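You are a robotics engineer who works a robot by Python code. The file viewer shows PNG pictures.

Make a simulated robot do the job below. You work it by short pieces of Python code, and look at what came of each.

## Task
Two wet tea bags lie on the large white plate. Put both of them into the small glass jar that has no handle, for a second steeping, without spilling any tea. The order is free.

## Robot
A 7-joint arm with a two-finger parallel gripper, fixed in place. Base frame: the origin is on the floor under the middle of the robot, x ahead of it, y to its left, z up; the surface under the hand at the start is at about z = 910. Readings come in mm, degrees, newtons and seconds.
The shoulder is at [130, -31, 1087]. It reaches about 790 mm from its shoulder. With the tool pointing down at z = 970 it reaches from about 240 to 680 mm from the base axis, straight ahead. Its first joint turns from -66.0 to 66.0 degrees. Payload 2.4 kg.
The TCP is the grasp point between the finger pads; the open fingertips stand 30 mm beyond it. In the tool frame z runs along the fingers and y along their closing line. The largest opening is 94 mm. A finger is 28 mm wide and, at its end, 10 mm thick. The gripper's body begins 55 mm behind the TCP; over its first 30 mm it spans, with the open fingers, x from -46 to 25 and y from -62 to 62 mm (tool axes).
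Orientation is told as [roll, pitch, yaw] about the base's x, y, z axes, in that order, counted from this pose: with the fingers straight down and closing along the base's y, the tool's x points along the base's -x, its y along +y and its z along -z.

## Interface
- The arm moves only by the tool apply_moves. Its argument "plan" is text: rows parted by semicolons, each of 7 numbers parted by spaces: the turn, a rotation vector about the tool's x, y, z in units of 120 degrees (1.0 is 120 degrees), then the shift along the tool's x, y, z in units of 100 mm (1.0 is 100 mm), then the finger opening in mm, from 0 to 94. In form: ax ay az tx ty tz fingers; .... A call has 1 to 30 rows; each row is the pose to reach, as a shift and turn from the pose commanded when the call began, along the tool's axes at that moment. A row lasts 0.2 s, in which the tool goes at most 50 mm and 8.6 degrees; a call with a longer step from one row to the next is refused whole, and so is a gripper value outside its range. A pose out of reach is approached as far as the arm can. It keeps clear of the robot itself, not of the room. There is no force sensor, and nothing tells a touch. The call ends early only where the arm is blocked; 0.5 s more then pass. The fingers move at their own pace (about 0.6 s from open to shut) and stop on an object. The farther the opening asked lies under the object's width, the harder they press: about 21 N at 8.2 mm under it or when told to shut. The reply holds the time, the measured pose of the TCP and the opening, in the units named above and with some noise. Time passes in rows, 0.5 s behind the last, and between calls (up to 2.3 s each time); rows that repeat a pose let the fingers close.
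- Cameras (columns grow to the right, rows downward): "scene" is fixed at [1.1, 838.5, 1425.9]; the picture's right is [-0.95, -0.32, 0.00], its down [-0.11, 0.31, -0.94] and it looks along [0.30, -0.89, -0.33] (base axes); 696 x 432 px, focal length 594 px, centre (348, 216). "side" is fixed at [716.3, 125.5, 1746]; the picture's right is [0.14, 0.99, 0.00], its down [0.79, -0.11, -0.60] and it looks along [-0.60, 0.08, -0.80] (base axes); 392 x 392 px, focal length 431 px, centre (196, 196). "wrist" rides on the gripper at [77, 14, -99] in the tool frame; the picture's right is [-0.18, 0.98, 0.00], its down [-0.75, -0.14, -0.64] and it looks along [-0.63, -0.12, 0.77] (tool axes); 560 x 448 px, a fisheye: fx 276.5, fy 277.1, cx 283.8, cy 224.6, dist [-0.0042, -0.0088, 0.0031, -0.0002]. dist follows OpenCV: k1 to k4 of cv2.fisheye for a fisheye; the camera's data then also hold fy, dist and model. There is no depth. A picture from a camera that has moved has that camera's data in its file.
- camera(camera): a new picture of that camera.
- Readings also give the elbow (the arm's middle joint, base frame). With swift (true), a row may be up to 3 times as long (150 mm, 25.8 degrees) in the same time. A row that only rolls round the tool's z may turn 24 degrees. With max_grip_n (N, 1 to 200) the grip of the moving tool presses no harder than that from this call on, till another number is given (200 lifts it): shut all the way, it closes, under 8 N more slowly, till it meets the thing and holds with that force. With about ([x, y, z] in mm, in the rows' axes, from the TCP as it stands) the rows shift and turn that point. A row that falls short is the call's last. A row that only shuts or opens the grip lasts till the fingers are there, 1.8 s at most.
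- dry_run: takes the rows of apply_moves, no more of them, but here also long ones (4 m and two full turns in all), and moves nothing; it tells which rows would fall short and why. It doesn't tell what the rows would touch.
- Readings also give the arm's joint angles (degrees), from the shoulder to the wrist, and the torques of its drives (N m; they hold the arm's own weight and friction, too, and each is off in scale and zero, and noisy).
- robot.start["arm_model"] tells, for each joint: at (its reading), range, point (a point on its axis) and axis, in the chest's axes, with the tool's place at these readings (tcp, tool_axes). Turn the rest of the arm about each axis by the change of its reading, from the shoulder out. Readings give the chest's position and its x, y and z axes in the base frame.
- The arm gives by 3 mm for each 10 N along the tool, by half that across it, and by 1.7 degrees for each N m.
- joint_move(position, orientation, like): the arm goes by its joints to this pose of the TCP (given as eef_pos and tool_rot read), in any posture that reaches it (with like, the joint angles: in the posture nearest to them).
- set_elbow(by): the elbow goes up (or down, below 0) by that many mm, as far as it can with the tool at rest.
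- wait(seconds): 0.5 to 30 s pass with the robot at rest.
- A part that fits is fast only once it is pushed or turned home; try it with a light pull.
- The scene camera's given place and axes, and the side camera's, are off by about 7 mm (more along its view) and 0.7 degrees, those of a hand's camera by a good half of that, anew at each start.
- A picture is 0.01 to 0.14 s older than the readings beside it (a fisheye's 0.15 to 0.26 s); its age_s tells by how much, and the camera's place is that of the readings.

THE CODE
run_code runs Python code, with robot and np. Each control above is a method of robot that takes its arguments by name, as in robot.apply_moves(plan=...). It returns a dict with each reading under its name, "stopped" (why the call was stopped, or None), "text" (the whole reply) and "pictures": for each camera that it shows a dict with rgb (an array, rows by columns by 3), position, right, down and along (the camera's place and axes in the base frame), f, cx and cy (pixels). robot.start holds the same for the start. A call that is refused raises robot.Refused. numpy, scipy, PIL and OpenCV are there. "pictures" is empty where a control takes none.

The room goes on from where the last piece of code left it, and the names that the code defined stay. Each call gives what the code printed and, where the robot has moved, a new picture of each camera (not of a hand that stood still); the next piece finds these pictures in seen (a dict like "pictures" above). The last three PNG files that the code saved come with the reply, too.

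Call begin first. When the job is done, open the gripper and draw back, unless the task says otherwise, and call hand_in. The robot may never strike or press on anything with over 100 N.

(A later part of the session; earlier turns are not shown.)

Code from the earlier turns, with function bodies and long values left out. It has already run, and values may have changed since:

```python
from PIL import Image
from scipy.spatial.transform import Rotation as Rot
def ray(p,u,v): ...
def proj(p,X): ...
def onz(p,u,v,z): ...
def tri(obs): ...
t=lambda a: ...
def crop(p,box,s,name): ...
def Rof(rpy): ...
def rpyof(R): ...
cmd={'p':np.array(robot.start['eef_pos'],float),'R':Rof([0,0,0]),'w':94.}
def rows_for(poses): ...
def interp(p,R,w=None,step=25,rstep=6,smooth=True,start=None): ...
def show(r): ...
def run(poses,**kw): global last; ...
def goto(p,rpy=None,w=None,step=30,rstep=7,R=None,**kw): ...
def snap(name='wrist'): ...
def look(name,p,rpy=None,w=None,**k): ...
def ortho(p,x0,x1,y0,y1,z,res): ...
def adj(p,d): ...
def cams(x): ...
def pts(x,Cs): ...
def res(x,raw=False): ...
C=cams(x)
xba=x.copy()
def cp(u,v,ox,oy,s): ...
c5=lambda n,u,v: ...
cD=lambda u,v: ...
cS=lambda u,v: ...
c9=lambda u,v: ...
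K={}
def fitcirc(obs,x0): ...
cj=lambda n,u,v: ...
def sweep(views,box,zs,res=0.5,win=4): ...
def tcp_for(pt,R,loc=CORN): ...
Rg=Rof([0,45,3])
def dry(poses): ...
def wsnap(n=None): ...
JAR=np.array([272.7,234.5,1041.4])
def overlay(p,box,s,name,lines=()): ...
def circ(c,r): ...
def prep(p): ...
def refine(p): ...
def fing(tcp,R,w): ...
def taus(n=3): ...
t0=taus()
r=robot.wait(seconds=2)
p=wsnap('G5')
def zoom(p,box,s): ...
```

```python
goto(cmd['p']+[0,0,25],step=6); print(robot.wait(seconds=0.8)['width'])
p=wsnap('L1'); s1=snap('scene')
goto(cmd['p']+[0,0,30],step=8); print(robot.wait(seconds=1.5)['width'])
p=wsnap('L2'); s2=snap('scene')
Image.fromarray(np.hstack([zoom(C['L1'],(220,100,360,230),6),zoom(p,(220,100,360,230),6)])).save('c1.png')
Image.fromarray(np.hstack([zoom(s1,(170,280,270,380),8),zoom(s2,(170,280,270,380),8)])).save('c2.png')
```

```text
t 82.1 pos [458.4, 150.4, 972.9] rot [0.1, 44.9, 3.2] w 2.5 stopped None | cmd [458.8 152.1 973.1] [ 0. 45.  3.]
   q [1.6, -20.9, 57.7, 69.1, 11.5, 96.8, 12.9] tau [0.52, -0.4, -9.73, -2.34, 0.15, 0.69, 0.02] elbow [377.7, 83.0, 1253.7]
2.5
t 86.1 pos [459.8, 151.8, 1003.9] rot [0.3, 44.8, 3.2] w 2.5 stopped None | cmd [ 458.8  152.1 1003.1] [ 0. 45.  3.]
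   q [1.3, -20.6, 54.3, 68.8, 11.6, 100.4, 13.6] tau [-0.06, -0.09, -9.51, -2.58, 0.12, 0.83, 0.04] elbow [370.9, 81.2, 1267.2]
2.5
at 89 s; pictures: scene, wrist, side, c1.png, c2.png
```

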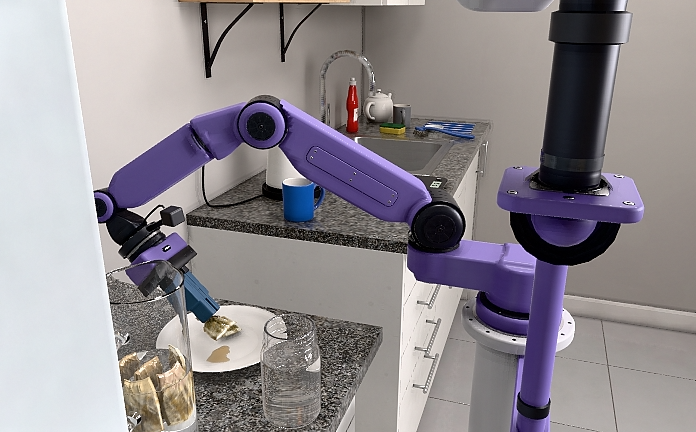

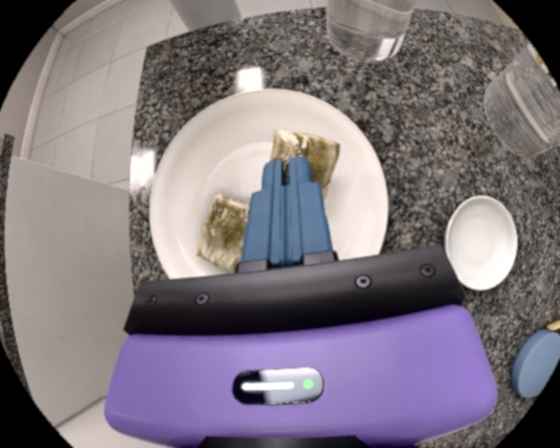

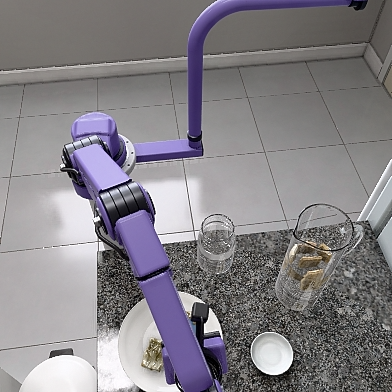

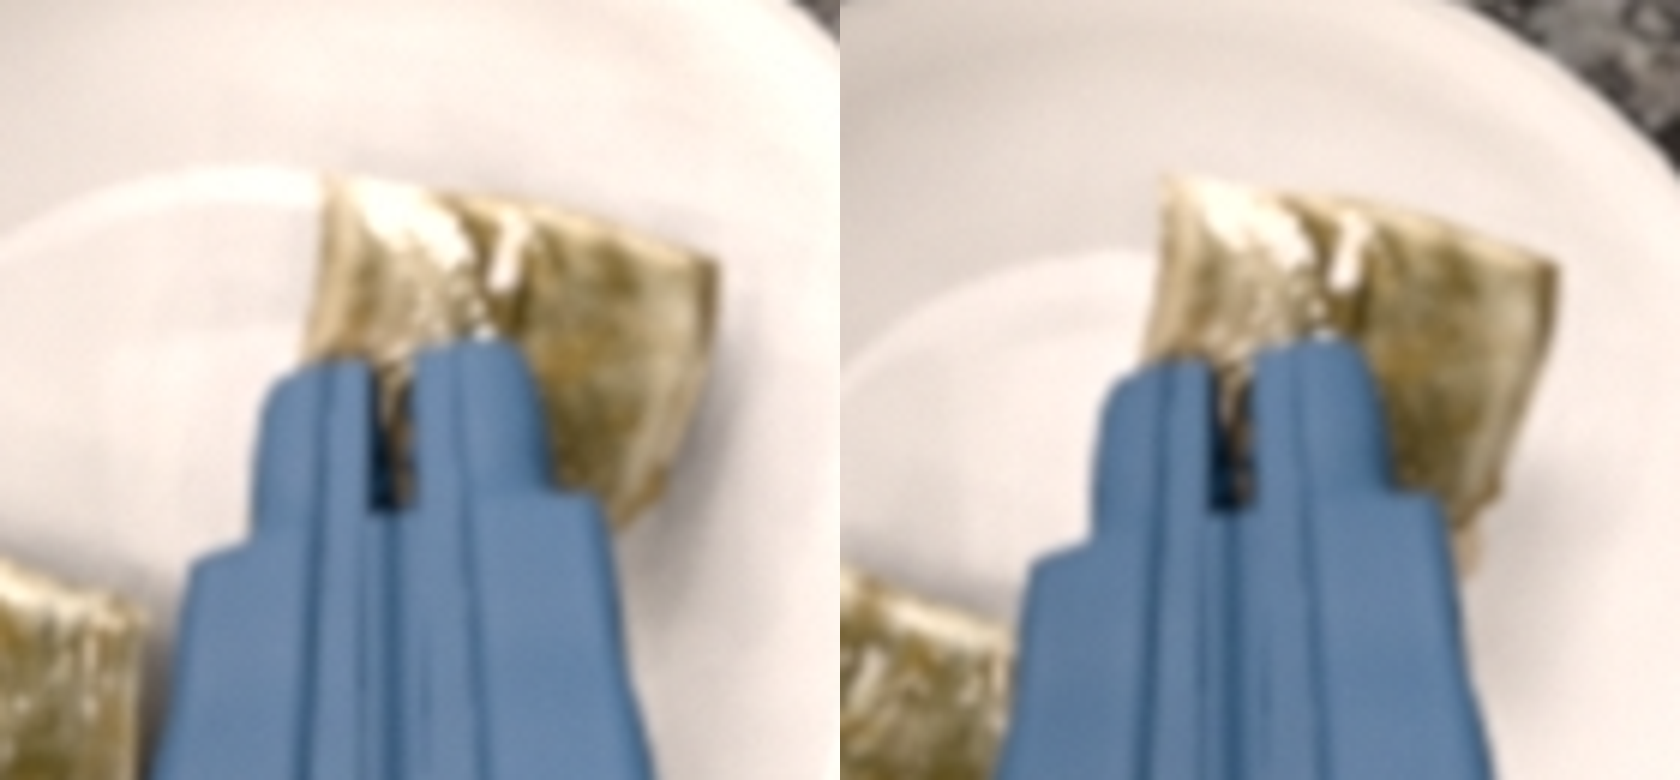

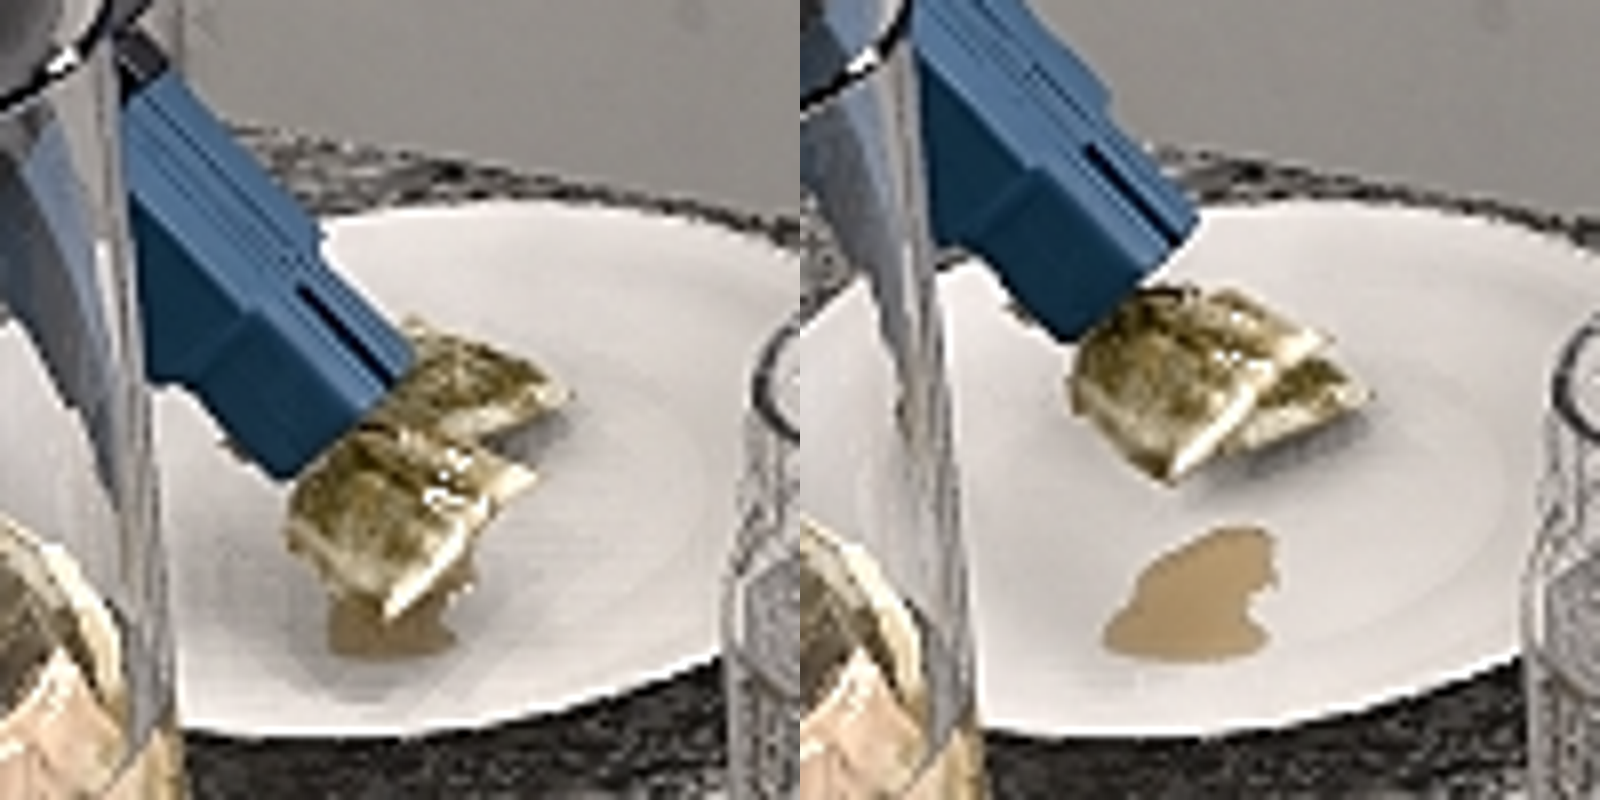

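```python
TIP=np.array([-2,1,30.])
def goto_pt(pt,R,loc=TIP,step=20,rstep=5,w=None):
    p0=cmd['p']+cmd['R']@loc
    ps=interp(pt,R,w,step,rstep,start=(p0,cmd['R'],cmd['w']))
    return run([(p-Rr@loc,Rr,ww) for p,Rr,ww in ps])
goto_pt([440,145,990],Rof([0,0,3]))
goto_pt([440,140,995],Rof([0,0,115]),rstep=7)
goto_pt([435,140,1000],Rof([0,-30,115]))
print(robot.wait(seconds=1.5)['width'])
p=wsnap('L3'); s2=adj(snap('scene'),xba[7+66:7+72]); d2=adj(snap('side'),xba[7+72:7+78])
crop(p,(220,80,380,230),6,'c1.png');crop(s2,(160,270,280,380),8,'c2.png');crop(d2,(130,280,230,380),8,'c3.png')
```

```text
t 95.4 pos [436.5, 144.6, 1020.4] rot [0.0, 0.0, 3.1] w 2.5 stopped None | cmd [ 438.1  143.9 1020. ] [-0.  0.  3.]
   q [10.2, -39.0, 21.7, 110.8, 0.0, 47.4, 25.7] tau [0.44, -0.32, -6.71, -2.91, 0.03, -0.1, 0.03] elbow [248.2, 40.0, 1380.8]
t 100.7 pos [442.3, 137.5, 1026.4] rot [0.1, -0.2, 115.0] w 2.6 stopped None | cmd [ 441.8  138.6 1025. ] [  0.   0. 115.]
   q [19.3, -49.2, 23.7, 106.2, 0.1, 50.2, -85.2] tau [0.35, -0.44, -7.09, -3.24, -0.08, 0.01, 0.02] elbow [249.5, 25.7, 1375.0]
t 103.2 pos [442.7, 124.3, 1025.9] rot [0.1, -30.0, 114.9] w 2.6 stopped None | cmd [ 443.   125.3 1025. ] [ -0. -30. 115.]
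   q [30.1, -45.6, 29.8, 103.0, 35.5, 58.3, -121.6] tau [-0.39, -0.11, -7.13, -2.9, 0.24, 0.29, 0.07] elbow [279.4, -24.5, 1361.6]
2.6
at 105 s; pictures: scene, wrist, side, c1.png, c2.png, c3.png
```

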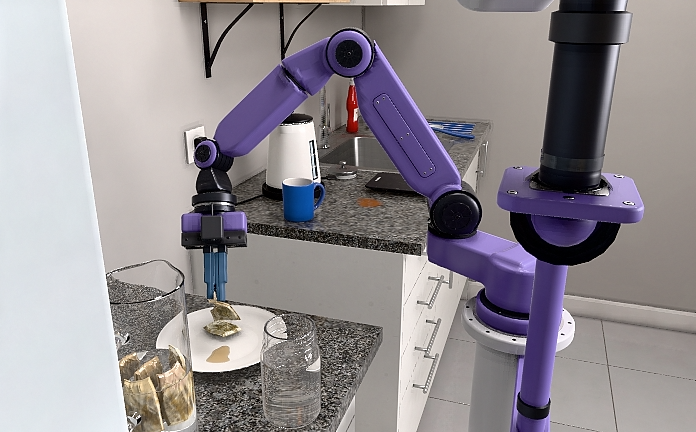

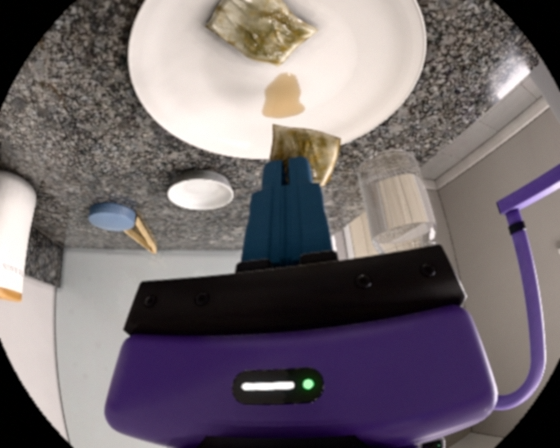

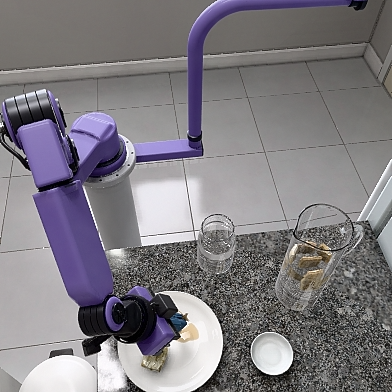

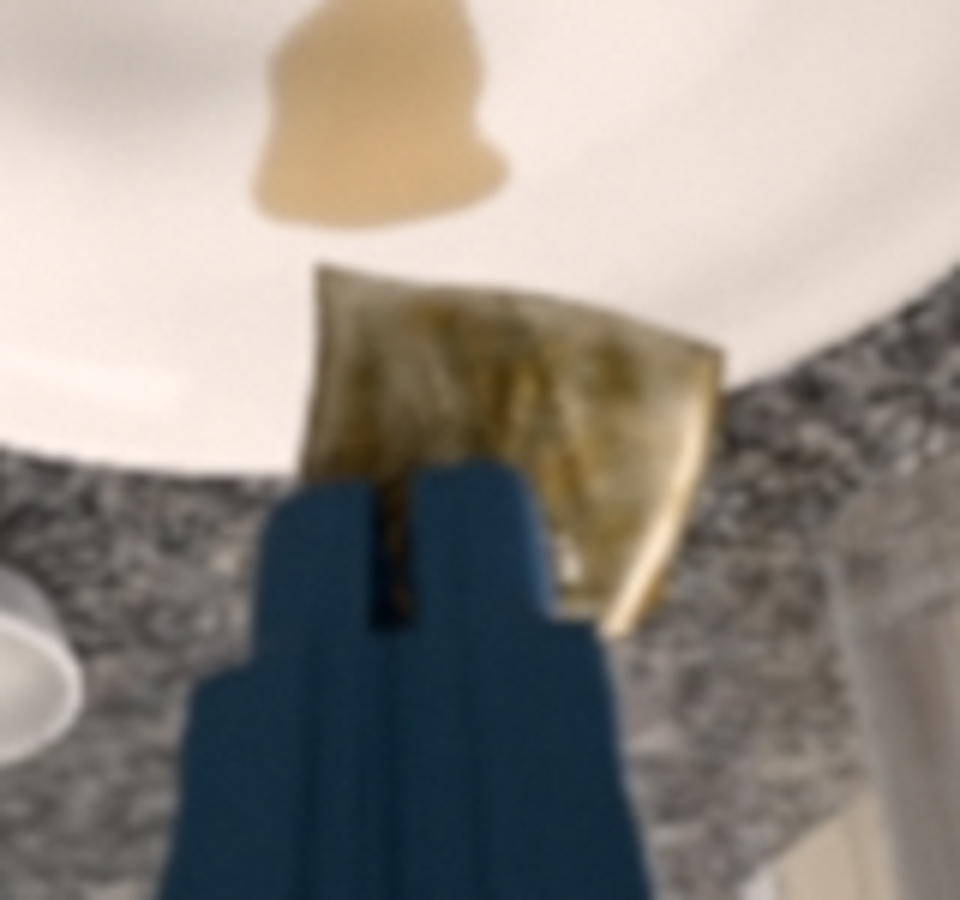

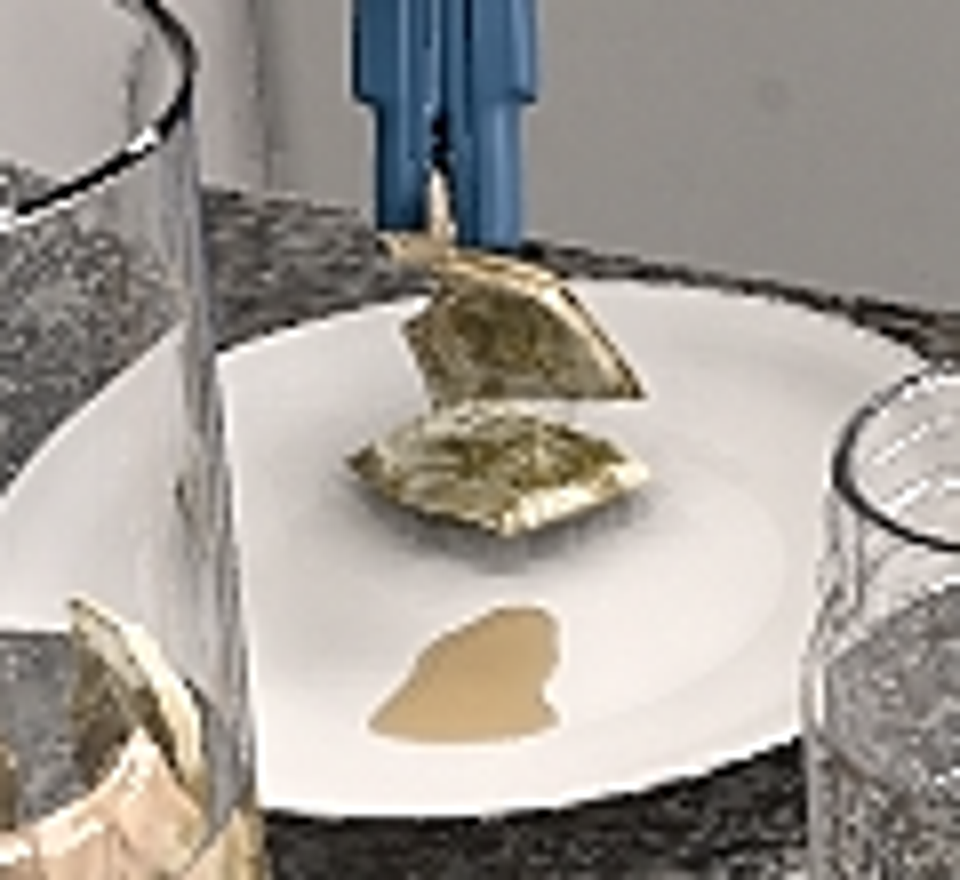

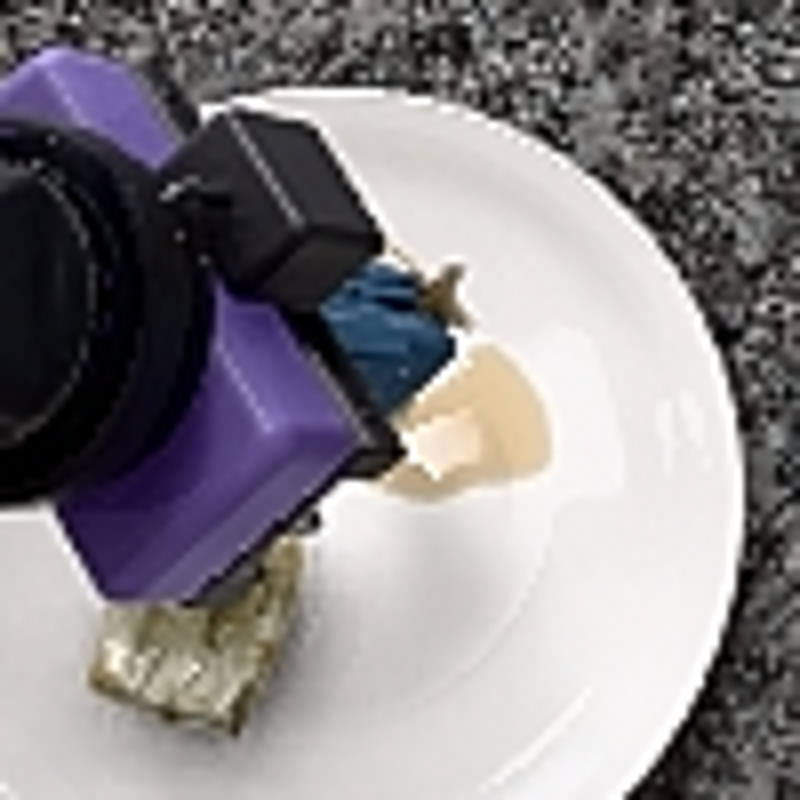

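```python
SC=lambda:adj(snap('scene'),xba[7+66:7+72]); SD=lambda:adj(snap('side'),xba[7+72:7+78])
p=refine(C['L3'])
def intool(p,X): return p['Rt'].T@(X-p['pt'])
for a,b in [((318,265),(437,415)),((725,353),(648,398))]:
    X,e=tri([(p,*cp(*a,220,80,6)),(s2,*cp(*b,160,270,8))]);print(X,e,intool(p,X))
pA=p;sA=s2
Image.fromarray(np.hstack([ortho(q,400,470,115,190,915,0.125)[0] for q in (p,C['W7'],C['W8'])])).save('c3.png')
goto_pt([425,140,1020],Rof([0,-30,55]),rstep=6); robot.wait(seconds=1)
pB=refine(wsnap('L4')); sB=SC(); dB=SD()
crop(sB,(180,265,270,345),10,'c1.png');crop(dB,(140,280,220,360),10,'c2.png')
```

```text
refine n 370 d [-0.32  1.37  0.03 -0.03  0.05  0.02] rms 0.22 tcp [ 444.02  125.45 1025.03] [  0.21 -30.13 114.97] corner [ 430.92  150.94 1006.97]
[444.6 135.3 962.3] [0.0, 0.0] [23.98 -4.9  58.6 ]
[401.3 130.6 971.4] [0.2, 0.2] [ 7.29 36.34 57.92]
t 108.3 pos [416.4, 123.9, 1044.8] rot [-0.1, -30.2, 55.0] w 2.6 stopped None | cmd [ 416.2  125.7 1045. ] [  0. -30.  55.]
   q [24.8, -47.6, 7.4, 132.5, 48.9, 20.6, -75.5] tau [0.14, 0.07, -4.94, -2.92, 0.06, -0.25, 0.06] elbow [181.8, -30.2, 1406.3]
refine n 416 d [-0.65  0.54  0.38  0.02  0.09  0.  ] rms 0.2 tcp [ 417.11  124.66 1045.5 ] [  0.06 -30.21  54.94] corner [ 432.73  148.72 1027.48]
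at 109 s; pictures: scene, wrist, side, c3.png, c1.png, c2.png
```

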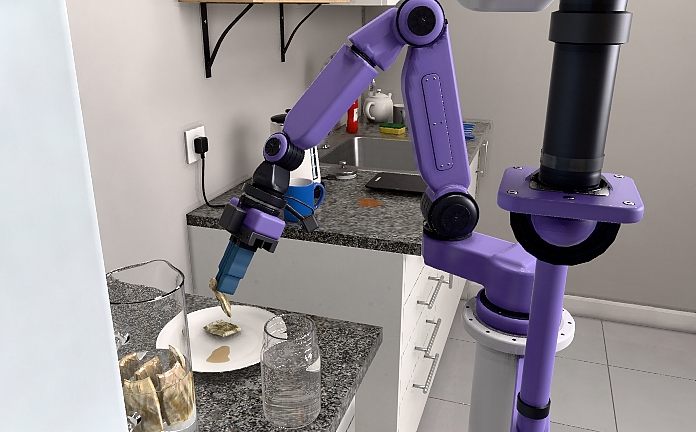

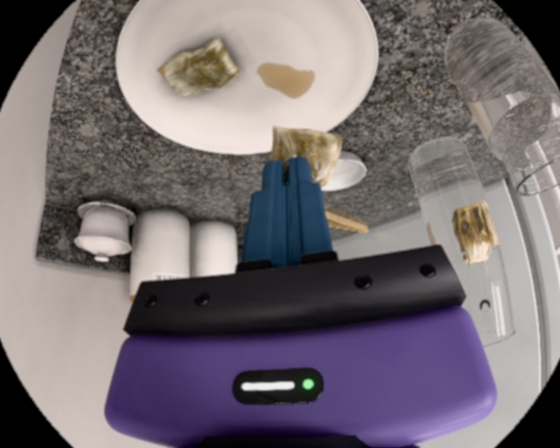

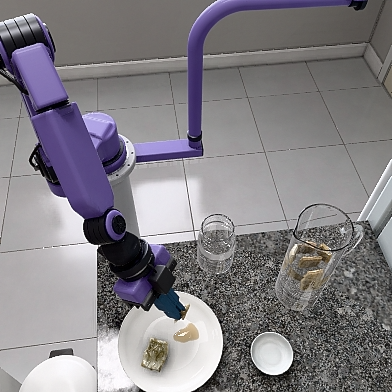

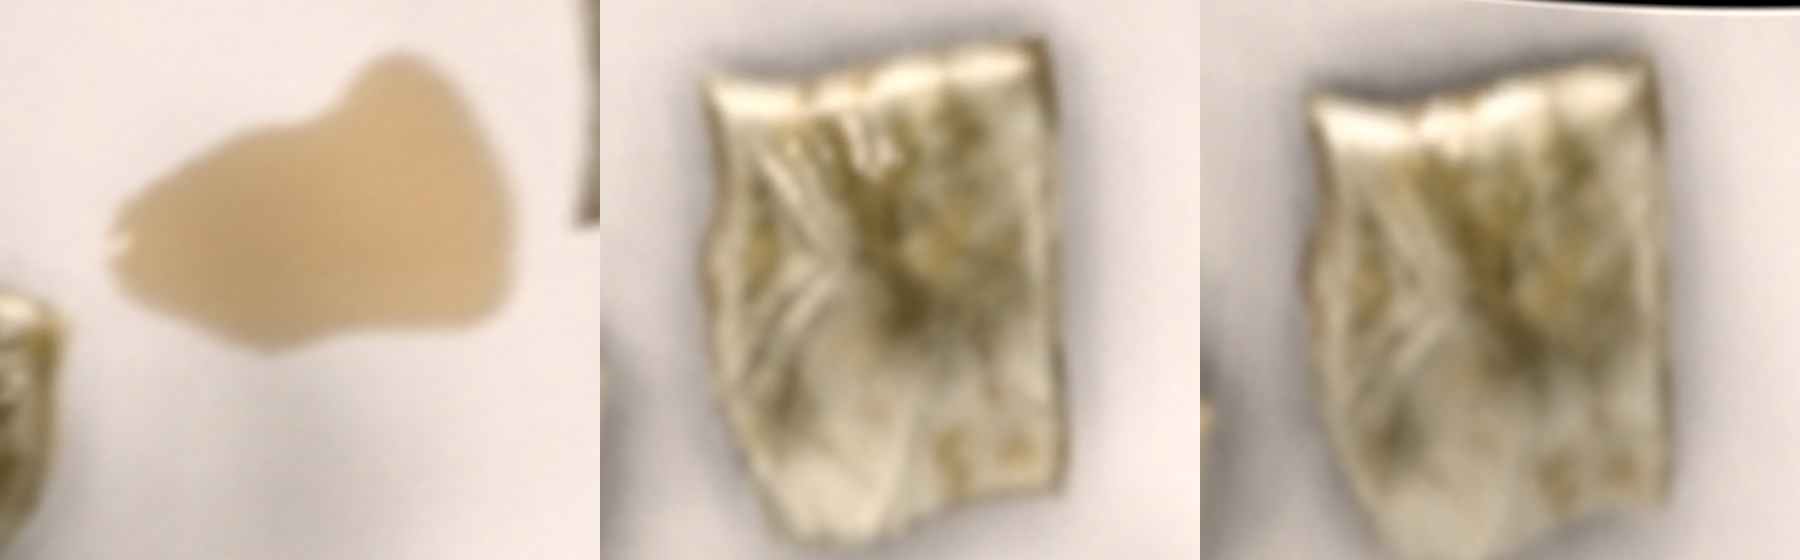

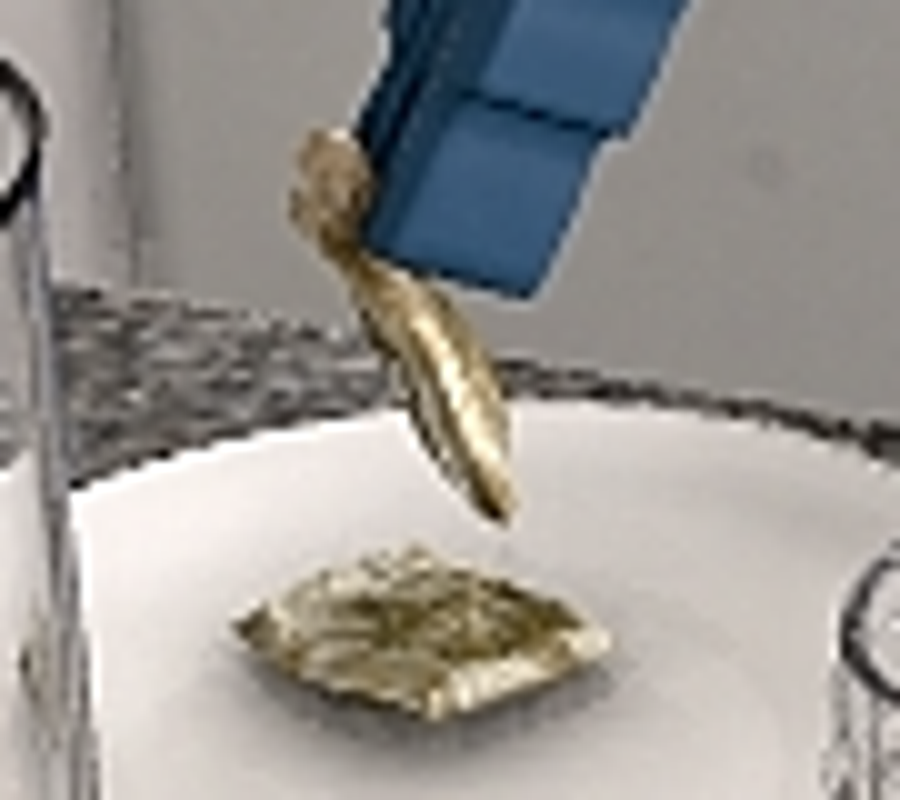

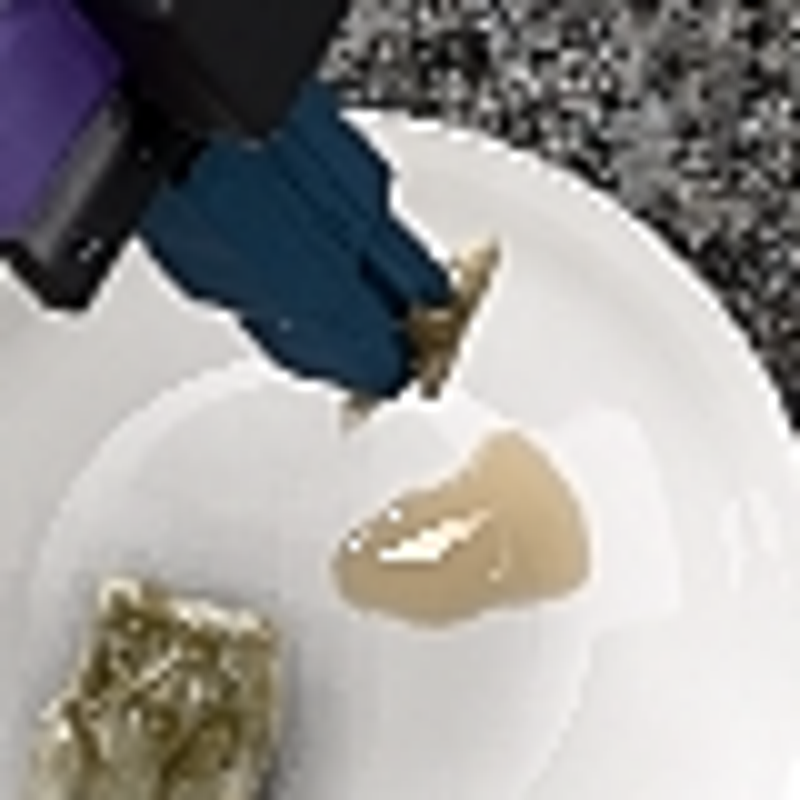

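```python
b1=np.array([24,-4.9,58.6]);b2=np.array([7.3,36.3,57.9]);pin=np.array([-14,1,30.])
def toolcam(p,q=None):
    q=q or p; c=dict(p); c['position']=q['Rt'].T@(p['position']-q['pt'])
    for k in('right','down','along'): c[k]=q['Rt'].T@p[k]
    return c
tA,tB,tD,tW=toolcam(sA,pA),toolcam(sB,pB),toolcam(dB,pB),toolcam(pA)
print('b2',tri([(tA,*cp(648,398,160,270,8)),(tB,*cp(507,522,180,265,10)),(tW,*cp(725,353,220,80,6))]))
print('b1',tri([(tA,*cp(437,415,160,270,8)),(tD,*cp(345,432,140,280,10)),(tW,*cp(318,265,220,80,6))]))
print('flap',tri([(tA,*cp(380,238,160,270,8)),(tD,*cp(430,398,140,280,10))]))
print('b3',tri([(tA,*cp(550,275,160,270,8)),(tW,*cp(625,635,220,80,6))]))
nrm=np.cross(b1-pin,b2-pin);nrm/=np.linalg.norm(nrm)
def onpl(c,u,v,p0=pin,n=nrm):
    o,d=ray(c,u,v);return o+d*((p0-o)@n)/(d@n)
outl=[onpl(tA,*cp(*a,160,270,8)) for a in [(648,398),(600,325),(550,275),(490,255),(380,238),(403,325),(437,415)]]
print(np.array(outl))
print(np.array([onpl(tW,*cp(*a,220,80,6)) for a in [(725,353),(700,500),(625,635),(300,470),(318,265),(520,290)]]))
```

```text
b2 (array([ 8. , 36.1, 56.8]), [1.1, 1.0, 0.3])
b1 (array([22.4, -5. , 60. ]), [1.3, 1.4, 1.1])
flap (array([-22.8,  -9.3,  26.6]), [0.1, 0.1])
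b3 (array([-11.7,  20.3,  34.5]), [0.0, 0.0])
[[  7.19  36.5   57.87]
 [ -7.12  28.95  44.1 ]
 [-15.72  20.67  34.67]
 [-16.82   9.87  30.46]
 [-14.38 -10.46  26.17]
 [  4.46  -8.77  41.77]
 [ 24.06  -4.95  58.63]]
[[  7.31  36.16  57.87]
 [ -4.25  30.59  46.9 ]
 [-13.1   20.43  36.7 ]
 [  7.64  -9.52  44.09]
 [ 23.98  -4.85  58.6 ]
 [ 17.2   15.37  59.39]]
at 109 s; pictures: none, as the robot has not moved
```

```python
def fingerpts(w):
    P=[]
    for sg in(-1,1):
        for z in np.arange(30,-56,-3.):
            th=10 if z>8 else 17
            hw_=14 if z>8 else 15.5
            for a in (-hw_,0,hw_):
                for b in (0,th): P.append([a-1.7,1+sg*(w/2+1.85+b),z])
    return np.array(P)
def dens(poly,n=6):
    poly=np.array(poly,float);return np.vstack([np.linspace(a,b,n) for a,b in zip(poly,np.roll(poly,-1,0))])
def clear(X):
    r=np.hypot(X[:,0]-JAR[0],X[:,1]-JAR[1]);dz=np.maximum(X[:,2]-1042.5,0)
    dr=np.maximum(np.maximum(28.8-r,r-33.5),0)
    return np.hypot(dr,dz)
bag=dens([b1,b2,[-6,30,45],[-14,20.5,35],[-22.8,-9.3,26.6],[5,-9,42]])
mid=(b1+b2)/2
def evalpose(R,off,zend,wopen,bag=bag,mid=mid):
    tcp=np.array([JAR[0]+off[0],JAR[1]+off[1],zend])-R@mid
    cb=min(clear(tcp+[0,0,h]+bag@R.T).min() for h in (0,10,20,30,40,50))
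    cf=min(clear(tcp+[0,0,h]+fingerpts(w)@R.T).min() for h in (0,8,16,24) for w in (2.5,wopen))
    return cb,cf,tcp
def Rdown(d,yaw):
    # tool orientation with tool-frame vector d pointing down, tool x-z plane heading 'yaw'
    d=np.array(d,float);d/=np.linalg.norm(d)
    pit=-np.degrees(np.arctan2(d[0],d[2]));Rb=Rof([0,pit,yaw]);v=Rb@d
    return Rot.align_vectors([[0,0,-1]],[v])[0].as_matrix()@Rb
for d in [(0.7,0.29,0.65),(0.6,0.27,0.75),(0.5,0.25,0.83),(0.4,0.2,0.89),(0.3,0.2,0.93)]:
    R=Rdown(d,115)
    for zend in (1025,1020,1015,1010,1005):
        best=max(((min(evalpose(R,(a,b),zend,20)[:2]),a,b) for a in range(-10,11,2) for b in range(-14,11,2)))
        print(d,rpyof(R).round(0),zend,best[1:],np.round(evalpose(R,best[1:],zend,20)[:2],1))
```

```text
(0.7, 0.29, 0.65) [-24. -45. 132.] 1025 (0, 2) [6.1 6.4]
(0.7, 0.29, 0.65) [-24. -45. 132.] 1020 (-2, 6) [4.9 5.1]
(0.7, 0.29, 0.65) [-24. -45. 132.] 1015 (-2, 10) [4.3 3.9]
(0.7, 0.29, 0.65) [-24. -45. 132.] 1010 (0, 10) [2.8 0.7]
(0.7, 0.29, 0.65) [-24. -45. 132.] 1005 (10, 10) [0. 0.]
(0.6, 0.27, 0.75) [-20. -37. 127.] 1025 (0, 0) [6.6 9.1]
(0.6, 0.27, 0.75) [-20. -37. 127.] 1020 (0, 2) [6.2 7.5]
(0.6, 0.27, 0.75) [-20. -37. 127.] 1015 (0, 4) [5.6 5.2]
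(0.6, 0.27, 0.75) [-20. -37. 127.] 1010 (2, 8) [2.3 1.6]
(0.6, 0.27, 0.75) [-20. -37. 127.] 1005 (2, 6) [3.1 0.2]
(0.5, 0.25, 0.83) [-17. -30. 124.] 1025 (0, -2) [ 6.2 10.9]
(0.5, 0.25, 0.83) [-17. -30. 124.] 1020 (0, -2) [6.2 8.3]
(0.5, 0.25, 0.83) [-17. -30. 124.] 1015 (0, 0) [6.1 6.7]
(0.5, 0.25, 0.83) [-17. -30. 124.] 1010 (-4, 0) [2.1 2.4]
(0.5, 0.25, 0.83) [-17. -30. 124.] 1005 (-4, 2) [1.8 1.4]
(0.4, 0.2, 0.89) [-13. -24. 120.] 1025 (0, -2) [ 6.  14.2]
(0.4, 0.2, 0.89) [-13. -24. 120.] 1020 (0, -2) [ 6.  11.1]
(0.4, 0.2, 0.89) [-13. -24. 120.] 1015 (0, -2) [6.  6.4]
(0.4, 0.2, 0.89) [-13. -24. 120.] 1010 (-4, -2) [2.  2.1]
(0.4, 0.2, 0.89) [-13. -24. 120.] 1005 (-4, -4) [2.  1.7]
(0.3, 0.2, 0.93) [-12. -18. 119.] 1025 (0, -6) [ 5.4 13.2]
(0.3, 0.2, 0.93) [-12. -18. 119.] 1020 (0, -6) [ 5.4 10.7]
(0.3, 0.2, 0.93) [-12. -18. 119.] 1015 (0, -6) [5.4 7.2]
(0.3, 0.2, 0.93) [-12. -18. 119.] 1010 (-2, -8) [2.8 2.4]
(0.3, 0.2, 0.93) [-12. -18. 119.] 1005 (-4, -6) [1.6 1.9]
at 109 s; pictures: none, as the robot has not moved
```

```python
Rin=Rdown((0.55,0.26,0.79),115);print(rpyof(Rin),evalpose(Rin,(0,2),1015,20))
a=[(np.array([420,140,1000])-Rin@mid,Rin,0),(np.array([410,150,1080])-Rin@mid,Rin,0),(np.array([272.7,236,1075])-Rin@mid,Rin,0),(np.array([272.7,236,1012])-Rin@mid,Rin,0)]
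dry(a)
goto_pt([425,140,990],Rin,loc=mid,rstep=6)
goto_pt([405,155,1078],Rin,loc=mid,step=25)
goto_pt([272.7,236,1066],Rin,loc=mid,step=25)
print(robot.wait(seconds=0.8)['width'])
p=wsnap('J2'); s=SC(); d=SD()
def bagline(): return [([cmd['p']+cmd['R']@np.array(q) for q in [b1,b2,[-6,30,45],[-14,20.5,35],[-22.8,-9.3,26.6],[5,-9,42],b1]],(255,0,0))]
overlay(p,(200,40,400,230),5,'c1.png',[(circ(JAR,30.8),(0,255,0))]+bagline())
overlay(s,(245,265,335,365),9,'c2.png',[(circ(JAR,30.8),(0,255,0))]+bagline())
overlay(d,(175,190,255,270),10,'c3.png',[(circ(JAR,30.8),(0,255,0))]+bagline())
```

```text
[-18.22 -33.48 125.29] (np.float64(6.223527184251683), np.float64(6.156523118008122), array([ 281.66,  218.13, 1073.88]))
every row is in reach
t 112.8 pos [434.0, 120.1, 1048.7] rot [-18.5, -33.5, 125.3] w 2.4 stopped None | cmd [ 434.   121.6 1048.9] [-18.2 -33.5 125.3]
   q [37.9, -51.6, 23.0, 112.2, 51.3, 50.8, -141.8] tau [0.61, -0.78, -6.74, -2.94, 0.46, 0.17, 0.0] elbow [240.9, -50.3, 1375.8]
t 114.4 pos [413.4, 134.9, 1137.2] rot [-18.5, -33.5, 125.2] w 2.4 stopped None | cmd [ 414.   136.6 1136.9] [-18.2 -33.5 125.3]
   q [35.0, -51.2, 10.4, 108.8, 43.7, 60.1, -125.8] tau [-0.03, -0.53, -5.92, -3.49, 0.57, 0.07, 0.04] elbow [184.5, -55.8, 1403.0]
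t 116.8 pos [281.5, 217.2, 1125.8] rot [-18.1, -33.6, 125.4] w 2.4 stopped None | cmd [ 281.7  217.6 1124.9] [-18.2 -33.5 125.3]
   q [27.9, -70.5, -5.3, 129.7, 47.6, 40.9, -110.3] tau [0.42, -0.29, -3.37, -3.62, 0.39, 0.0, -0.03] elbow [118.4, -66.7, 1411.4]
2.4
at 118 s; pictures: scene, wrist, side, c1.png, c2.png, c3.png
```

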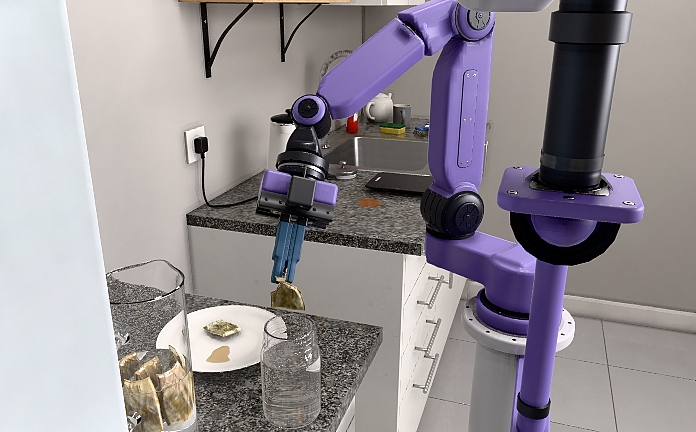

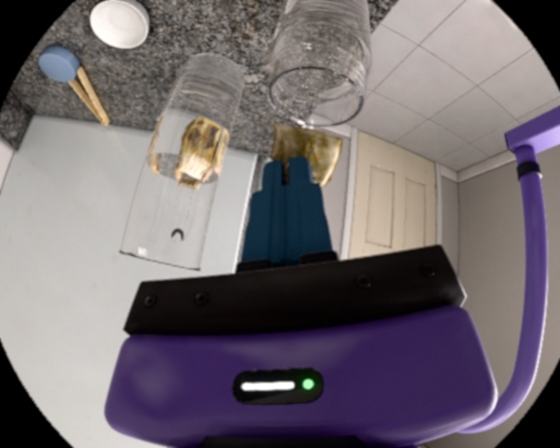

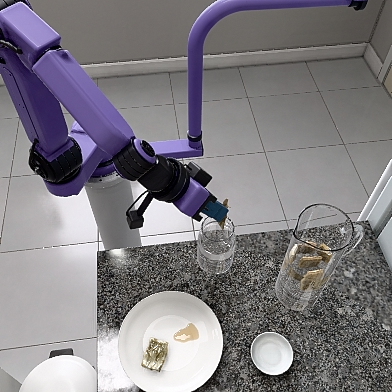

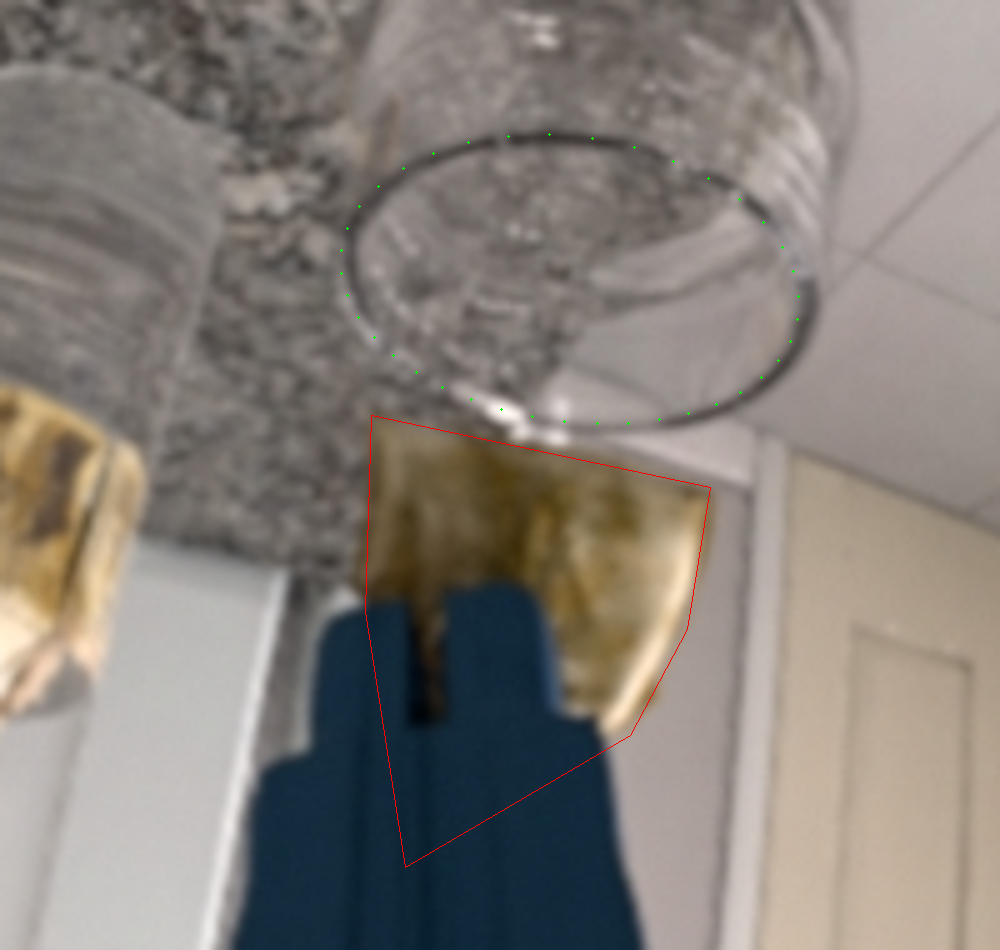

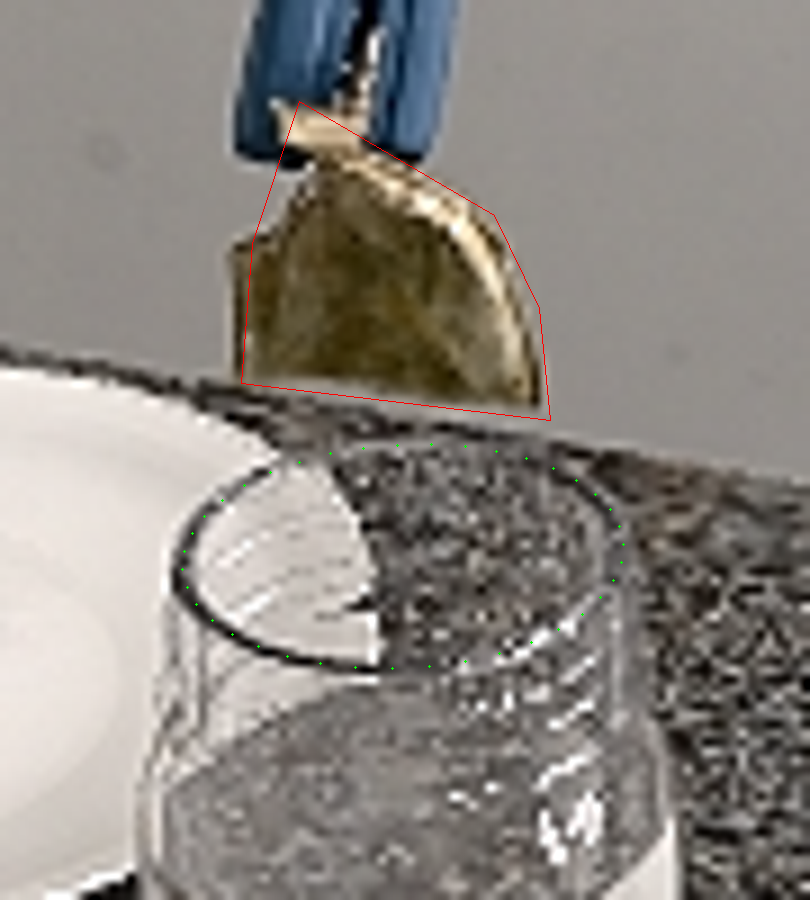

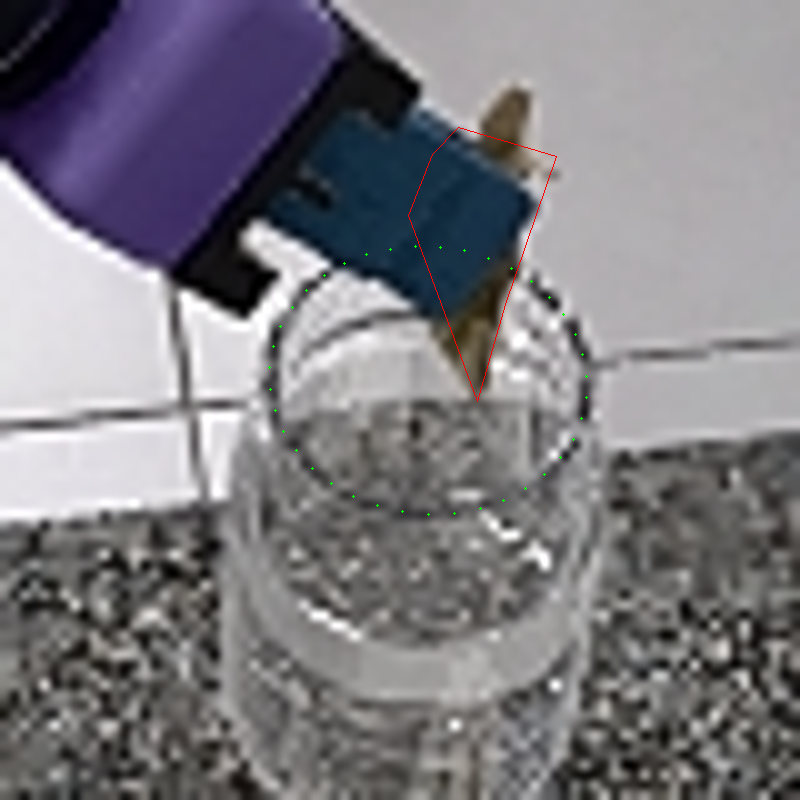

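```python
goto_pt([272.0,236,1036],Rin,loc=mid,step=10); ta=taus(1)
goto_pt([272.0,236.3,1015],Rin,loc=mid,step=6); print(taus(2)-ta)
p=wsnap('J3'); s=SC(); d=SD()
overlay(p,(200,60,400,250),5,'c1.png',[(circ(JAR,30.8),(0,255,0))]+bagline())
overlay(s,(245,280,335,380),9,'c2.png',[(circ(JAR,30.8),(0,255,0))]+bagline())
overlay(d,(175,190,255,270),10,'c3.png',[(circ(JAR,30.8),(0,255,0))]+bagline())
```

```text
t 118.8 pos [280.2, 218.2, 1095.9] rot [-18.0, -33.7, 125.4] w 2.4 stopped None | cmd [ 281.   217.6 1094.9] [-18.2 -33.5 125.3]
   q [28.2, -70.9, -1.6, 133.5, 55.0, 36.2, -119.6] tau [-0.13, -0.46, -3.93, -3.18, 0.28, -0.05, 0.06] elbow [131.1, -49.4, 1413.1]
t 120.8 pos [281.5, 217.7, 1073.4] rot [-18.0, -33.7, 125.4] w 2.4 stopped None | cmd [ 281.   217.9 1073.9] [-18.2 -33.5 125.3]
   q [28.5, -71.4, 1.7, 135.6, 61.6, 33.3, -127.5] tau [0.54, -0.38, -3.8, -2.87, 0.35, 0.07, -0.05] elbow [144.1, -40.5, 1406.7]
[-0.01  0.14 -0.23  0.21 -0.02  0.08 -0.  ]
at 122 s; pictures: scene, wrist, side, c1.png, c2.png, c3.png
```

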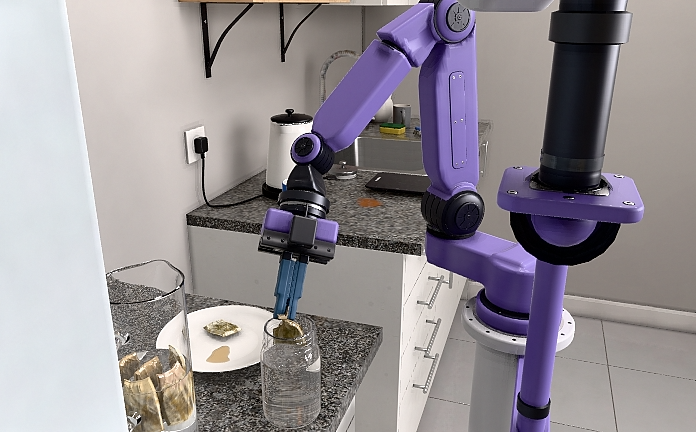

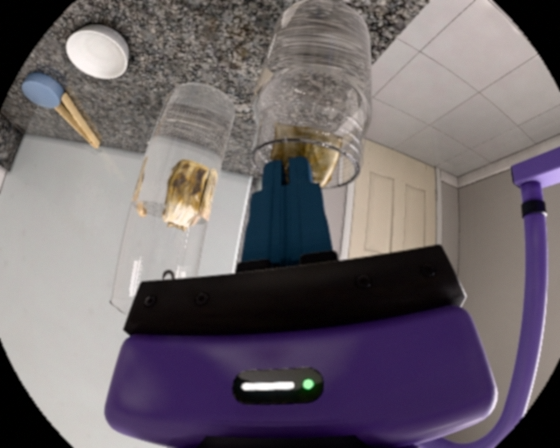

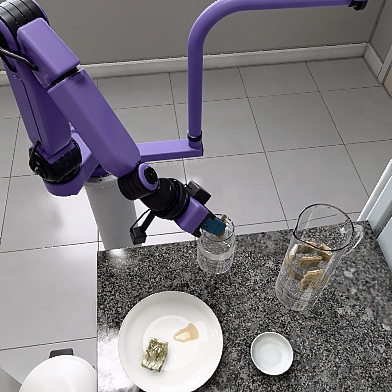

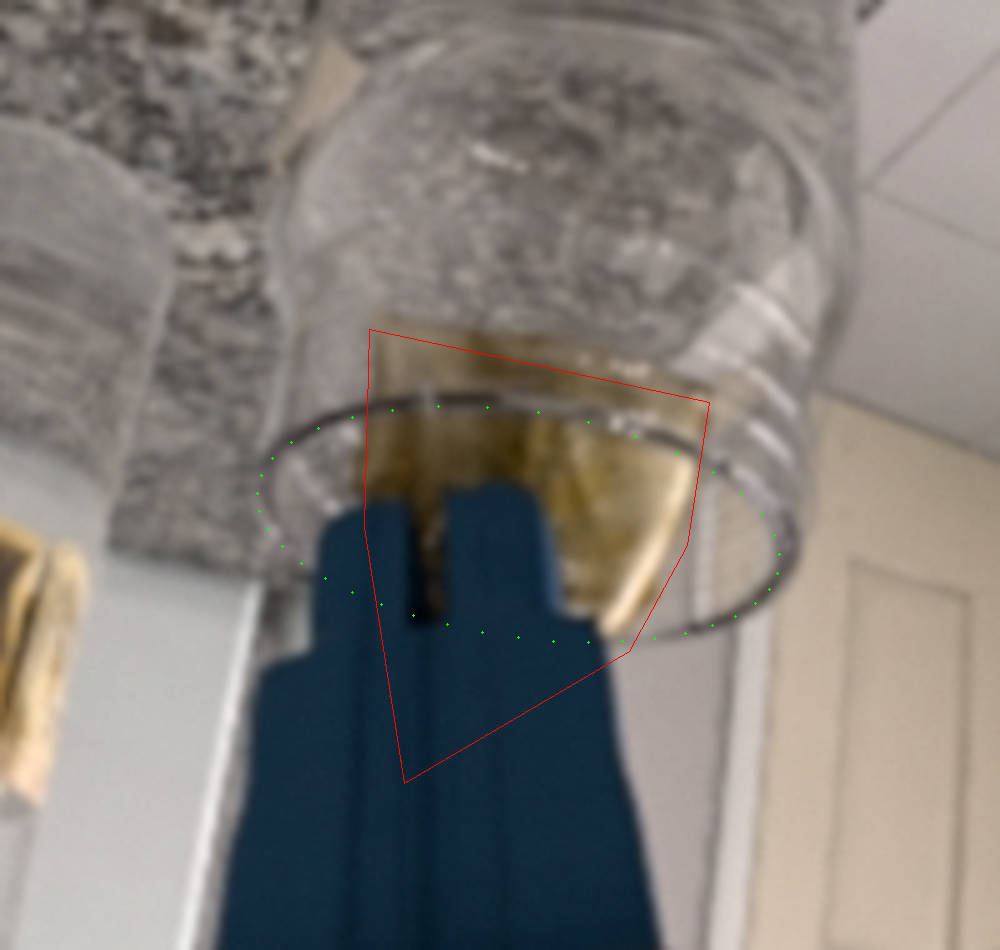

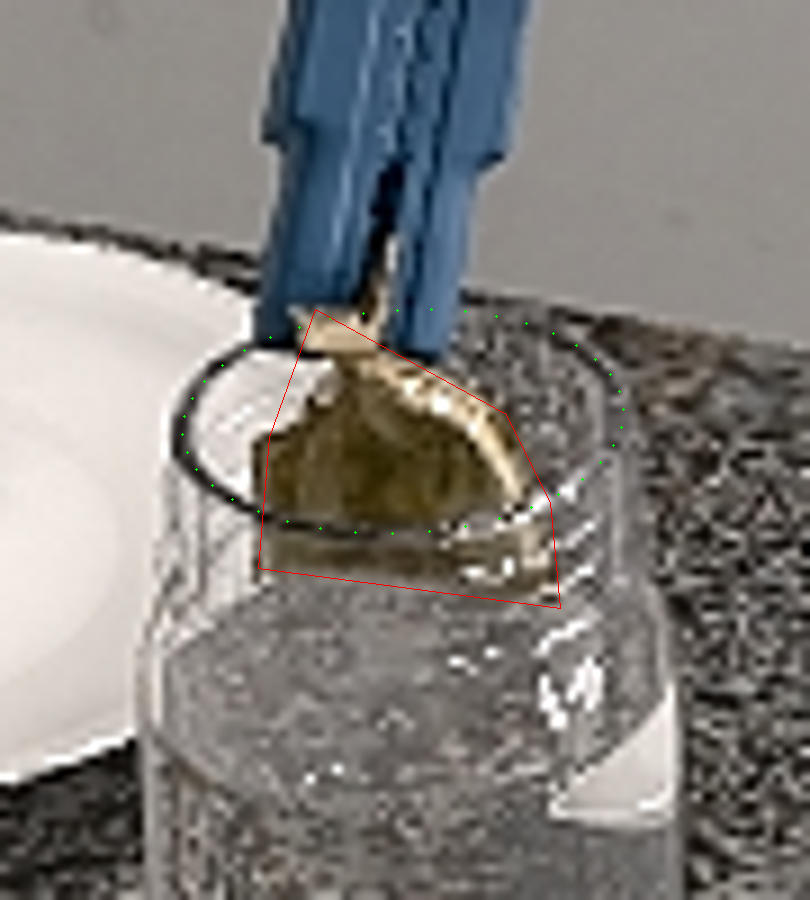

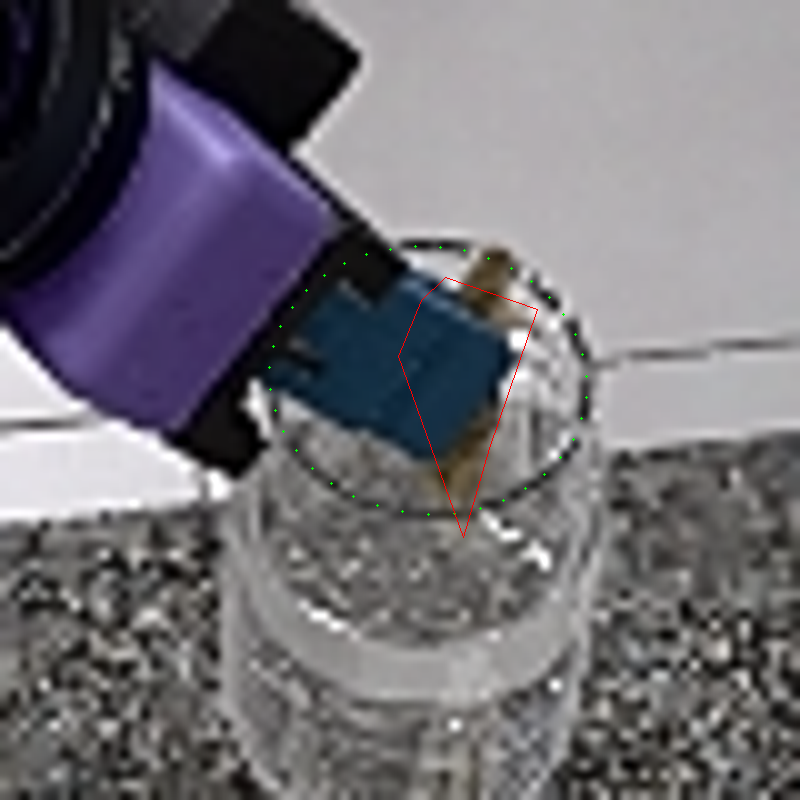

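```python
print([ (w,clear(cmd['p']+fingerpts(w)@Rin.T).min().round(1)) for w in (10,20,26,32,40)])
run([(cmd['p'],cmd['R'],10)]*3+[(cmd['p'],cmd['R'],20)]*3)
s1=SC()
robot.wait(seconds=1.5)
p=wsnap('J4'); s=SC(); d=SD()
crop(p,(200,0,400,220),5,'c1.png')
Image.fromarray(np.hstack([zoom(q,(245,290,335,432),7) for q in (s1,s)])).save('c2.png')
```

```text
[(10, np.float64(5.4)), (20, np.float64(6.3)), (26, np.float64(4.4)), (32, np.float64(2.0)), (40, np.float64(0.0))]
t 123.7 pos [281.6, 217.6, 1073.6] rot [-18.0, -33.7, 125.4] w 20.4 stopped None | cmd [ 281.   217.9 1073.9] [-18.2 -33.5 125.3]
   q [28.5, -71.3, 1.7, 135.6, 61.5, 33.3, -127.5] tau [0.2, -0.28, -4.05, -3.14, 0.3, 0.11, 0.02] elbow [144.1, -40.5, 1406.7]
at 125 s; pictures: scene, wrist, side, c1.png, c2.png
```

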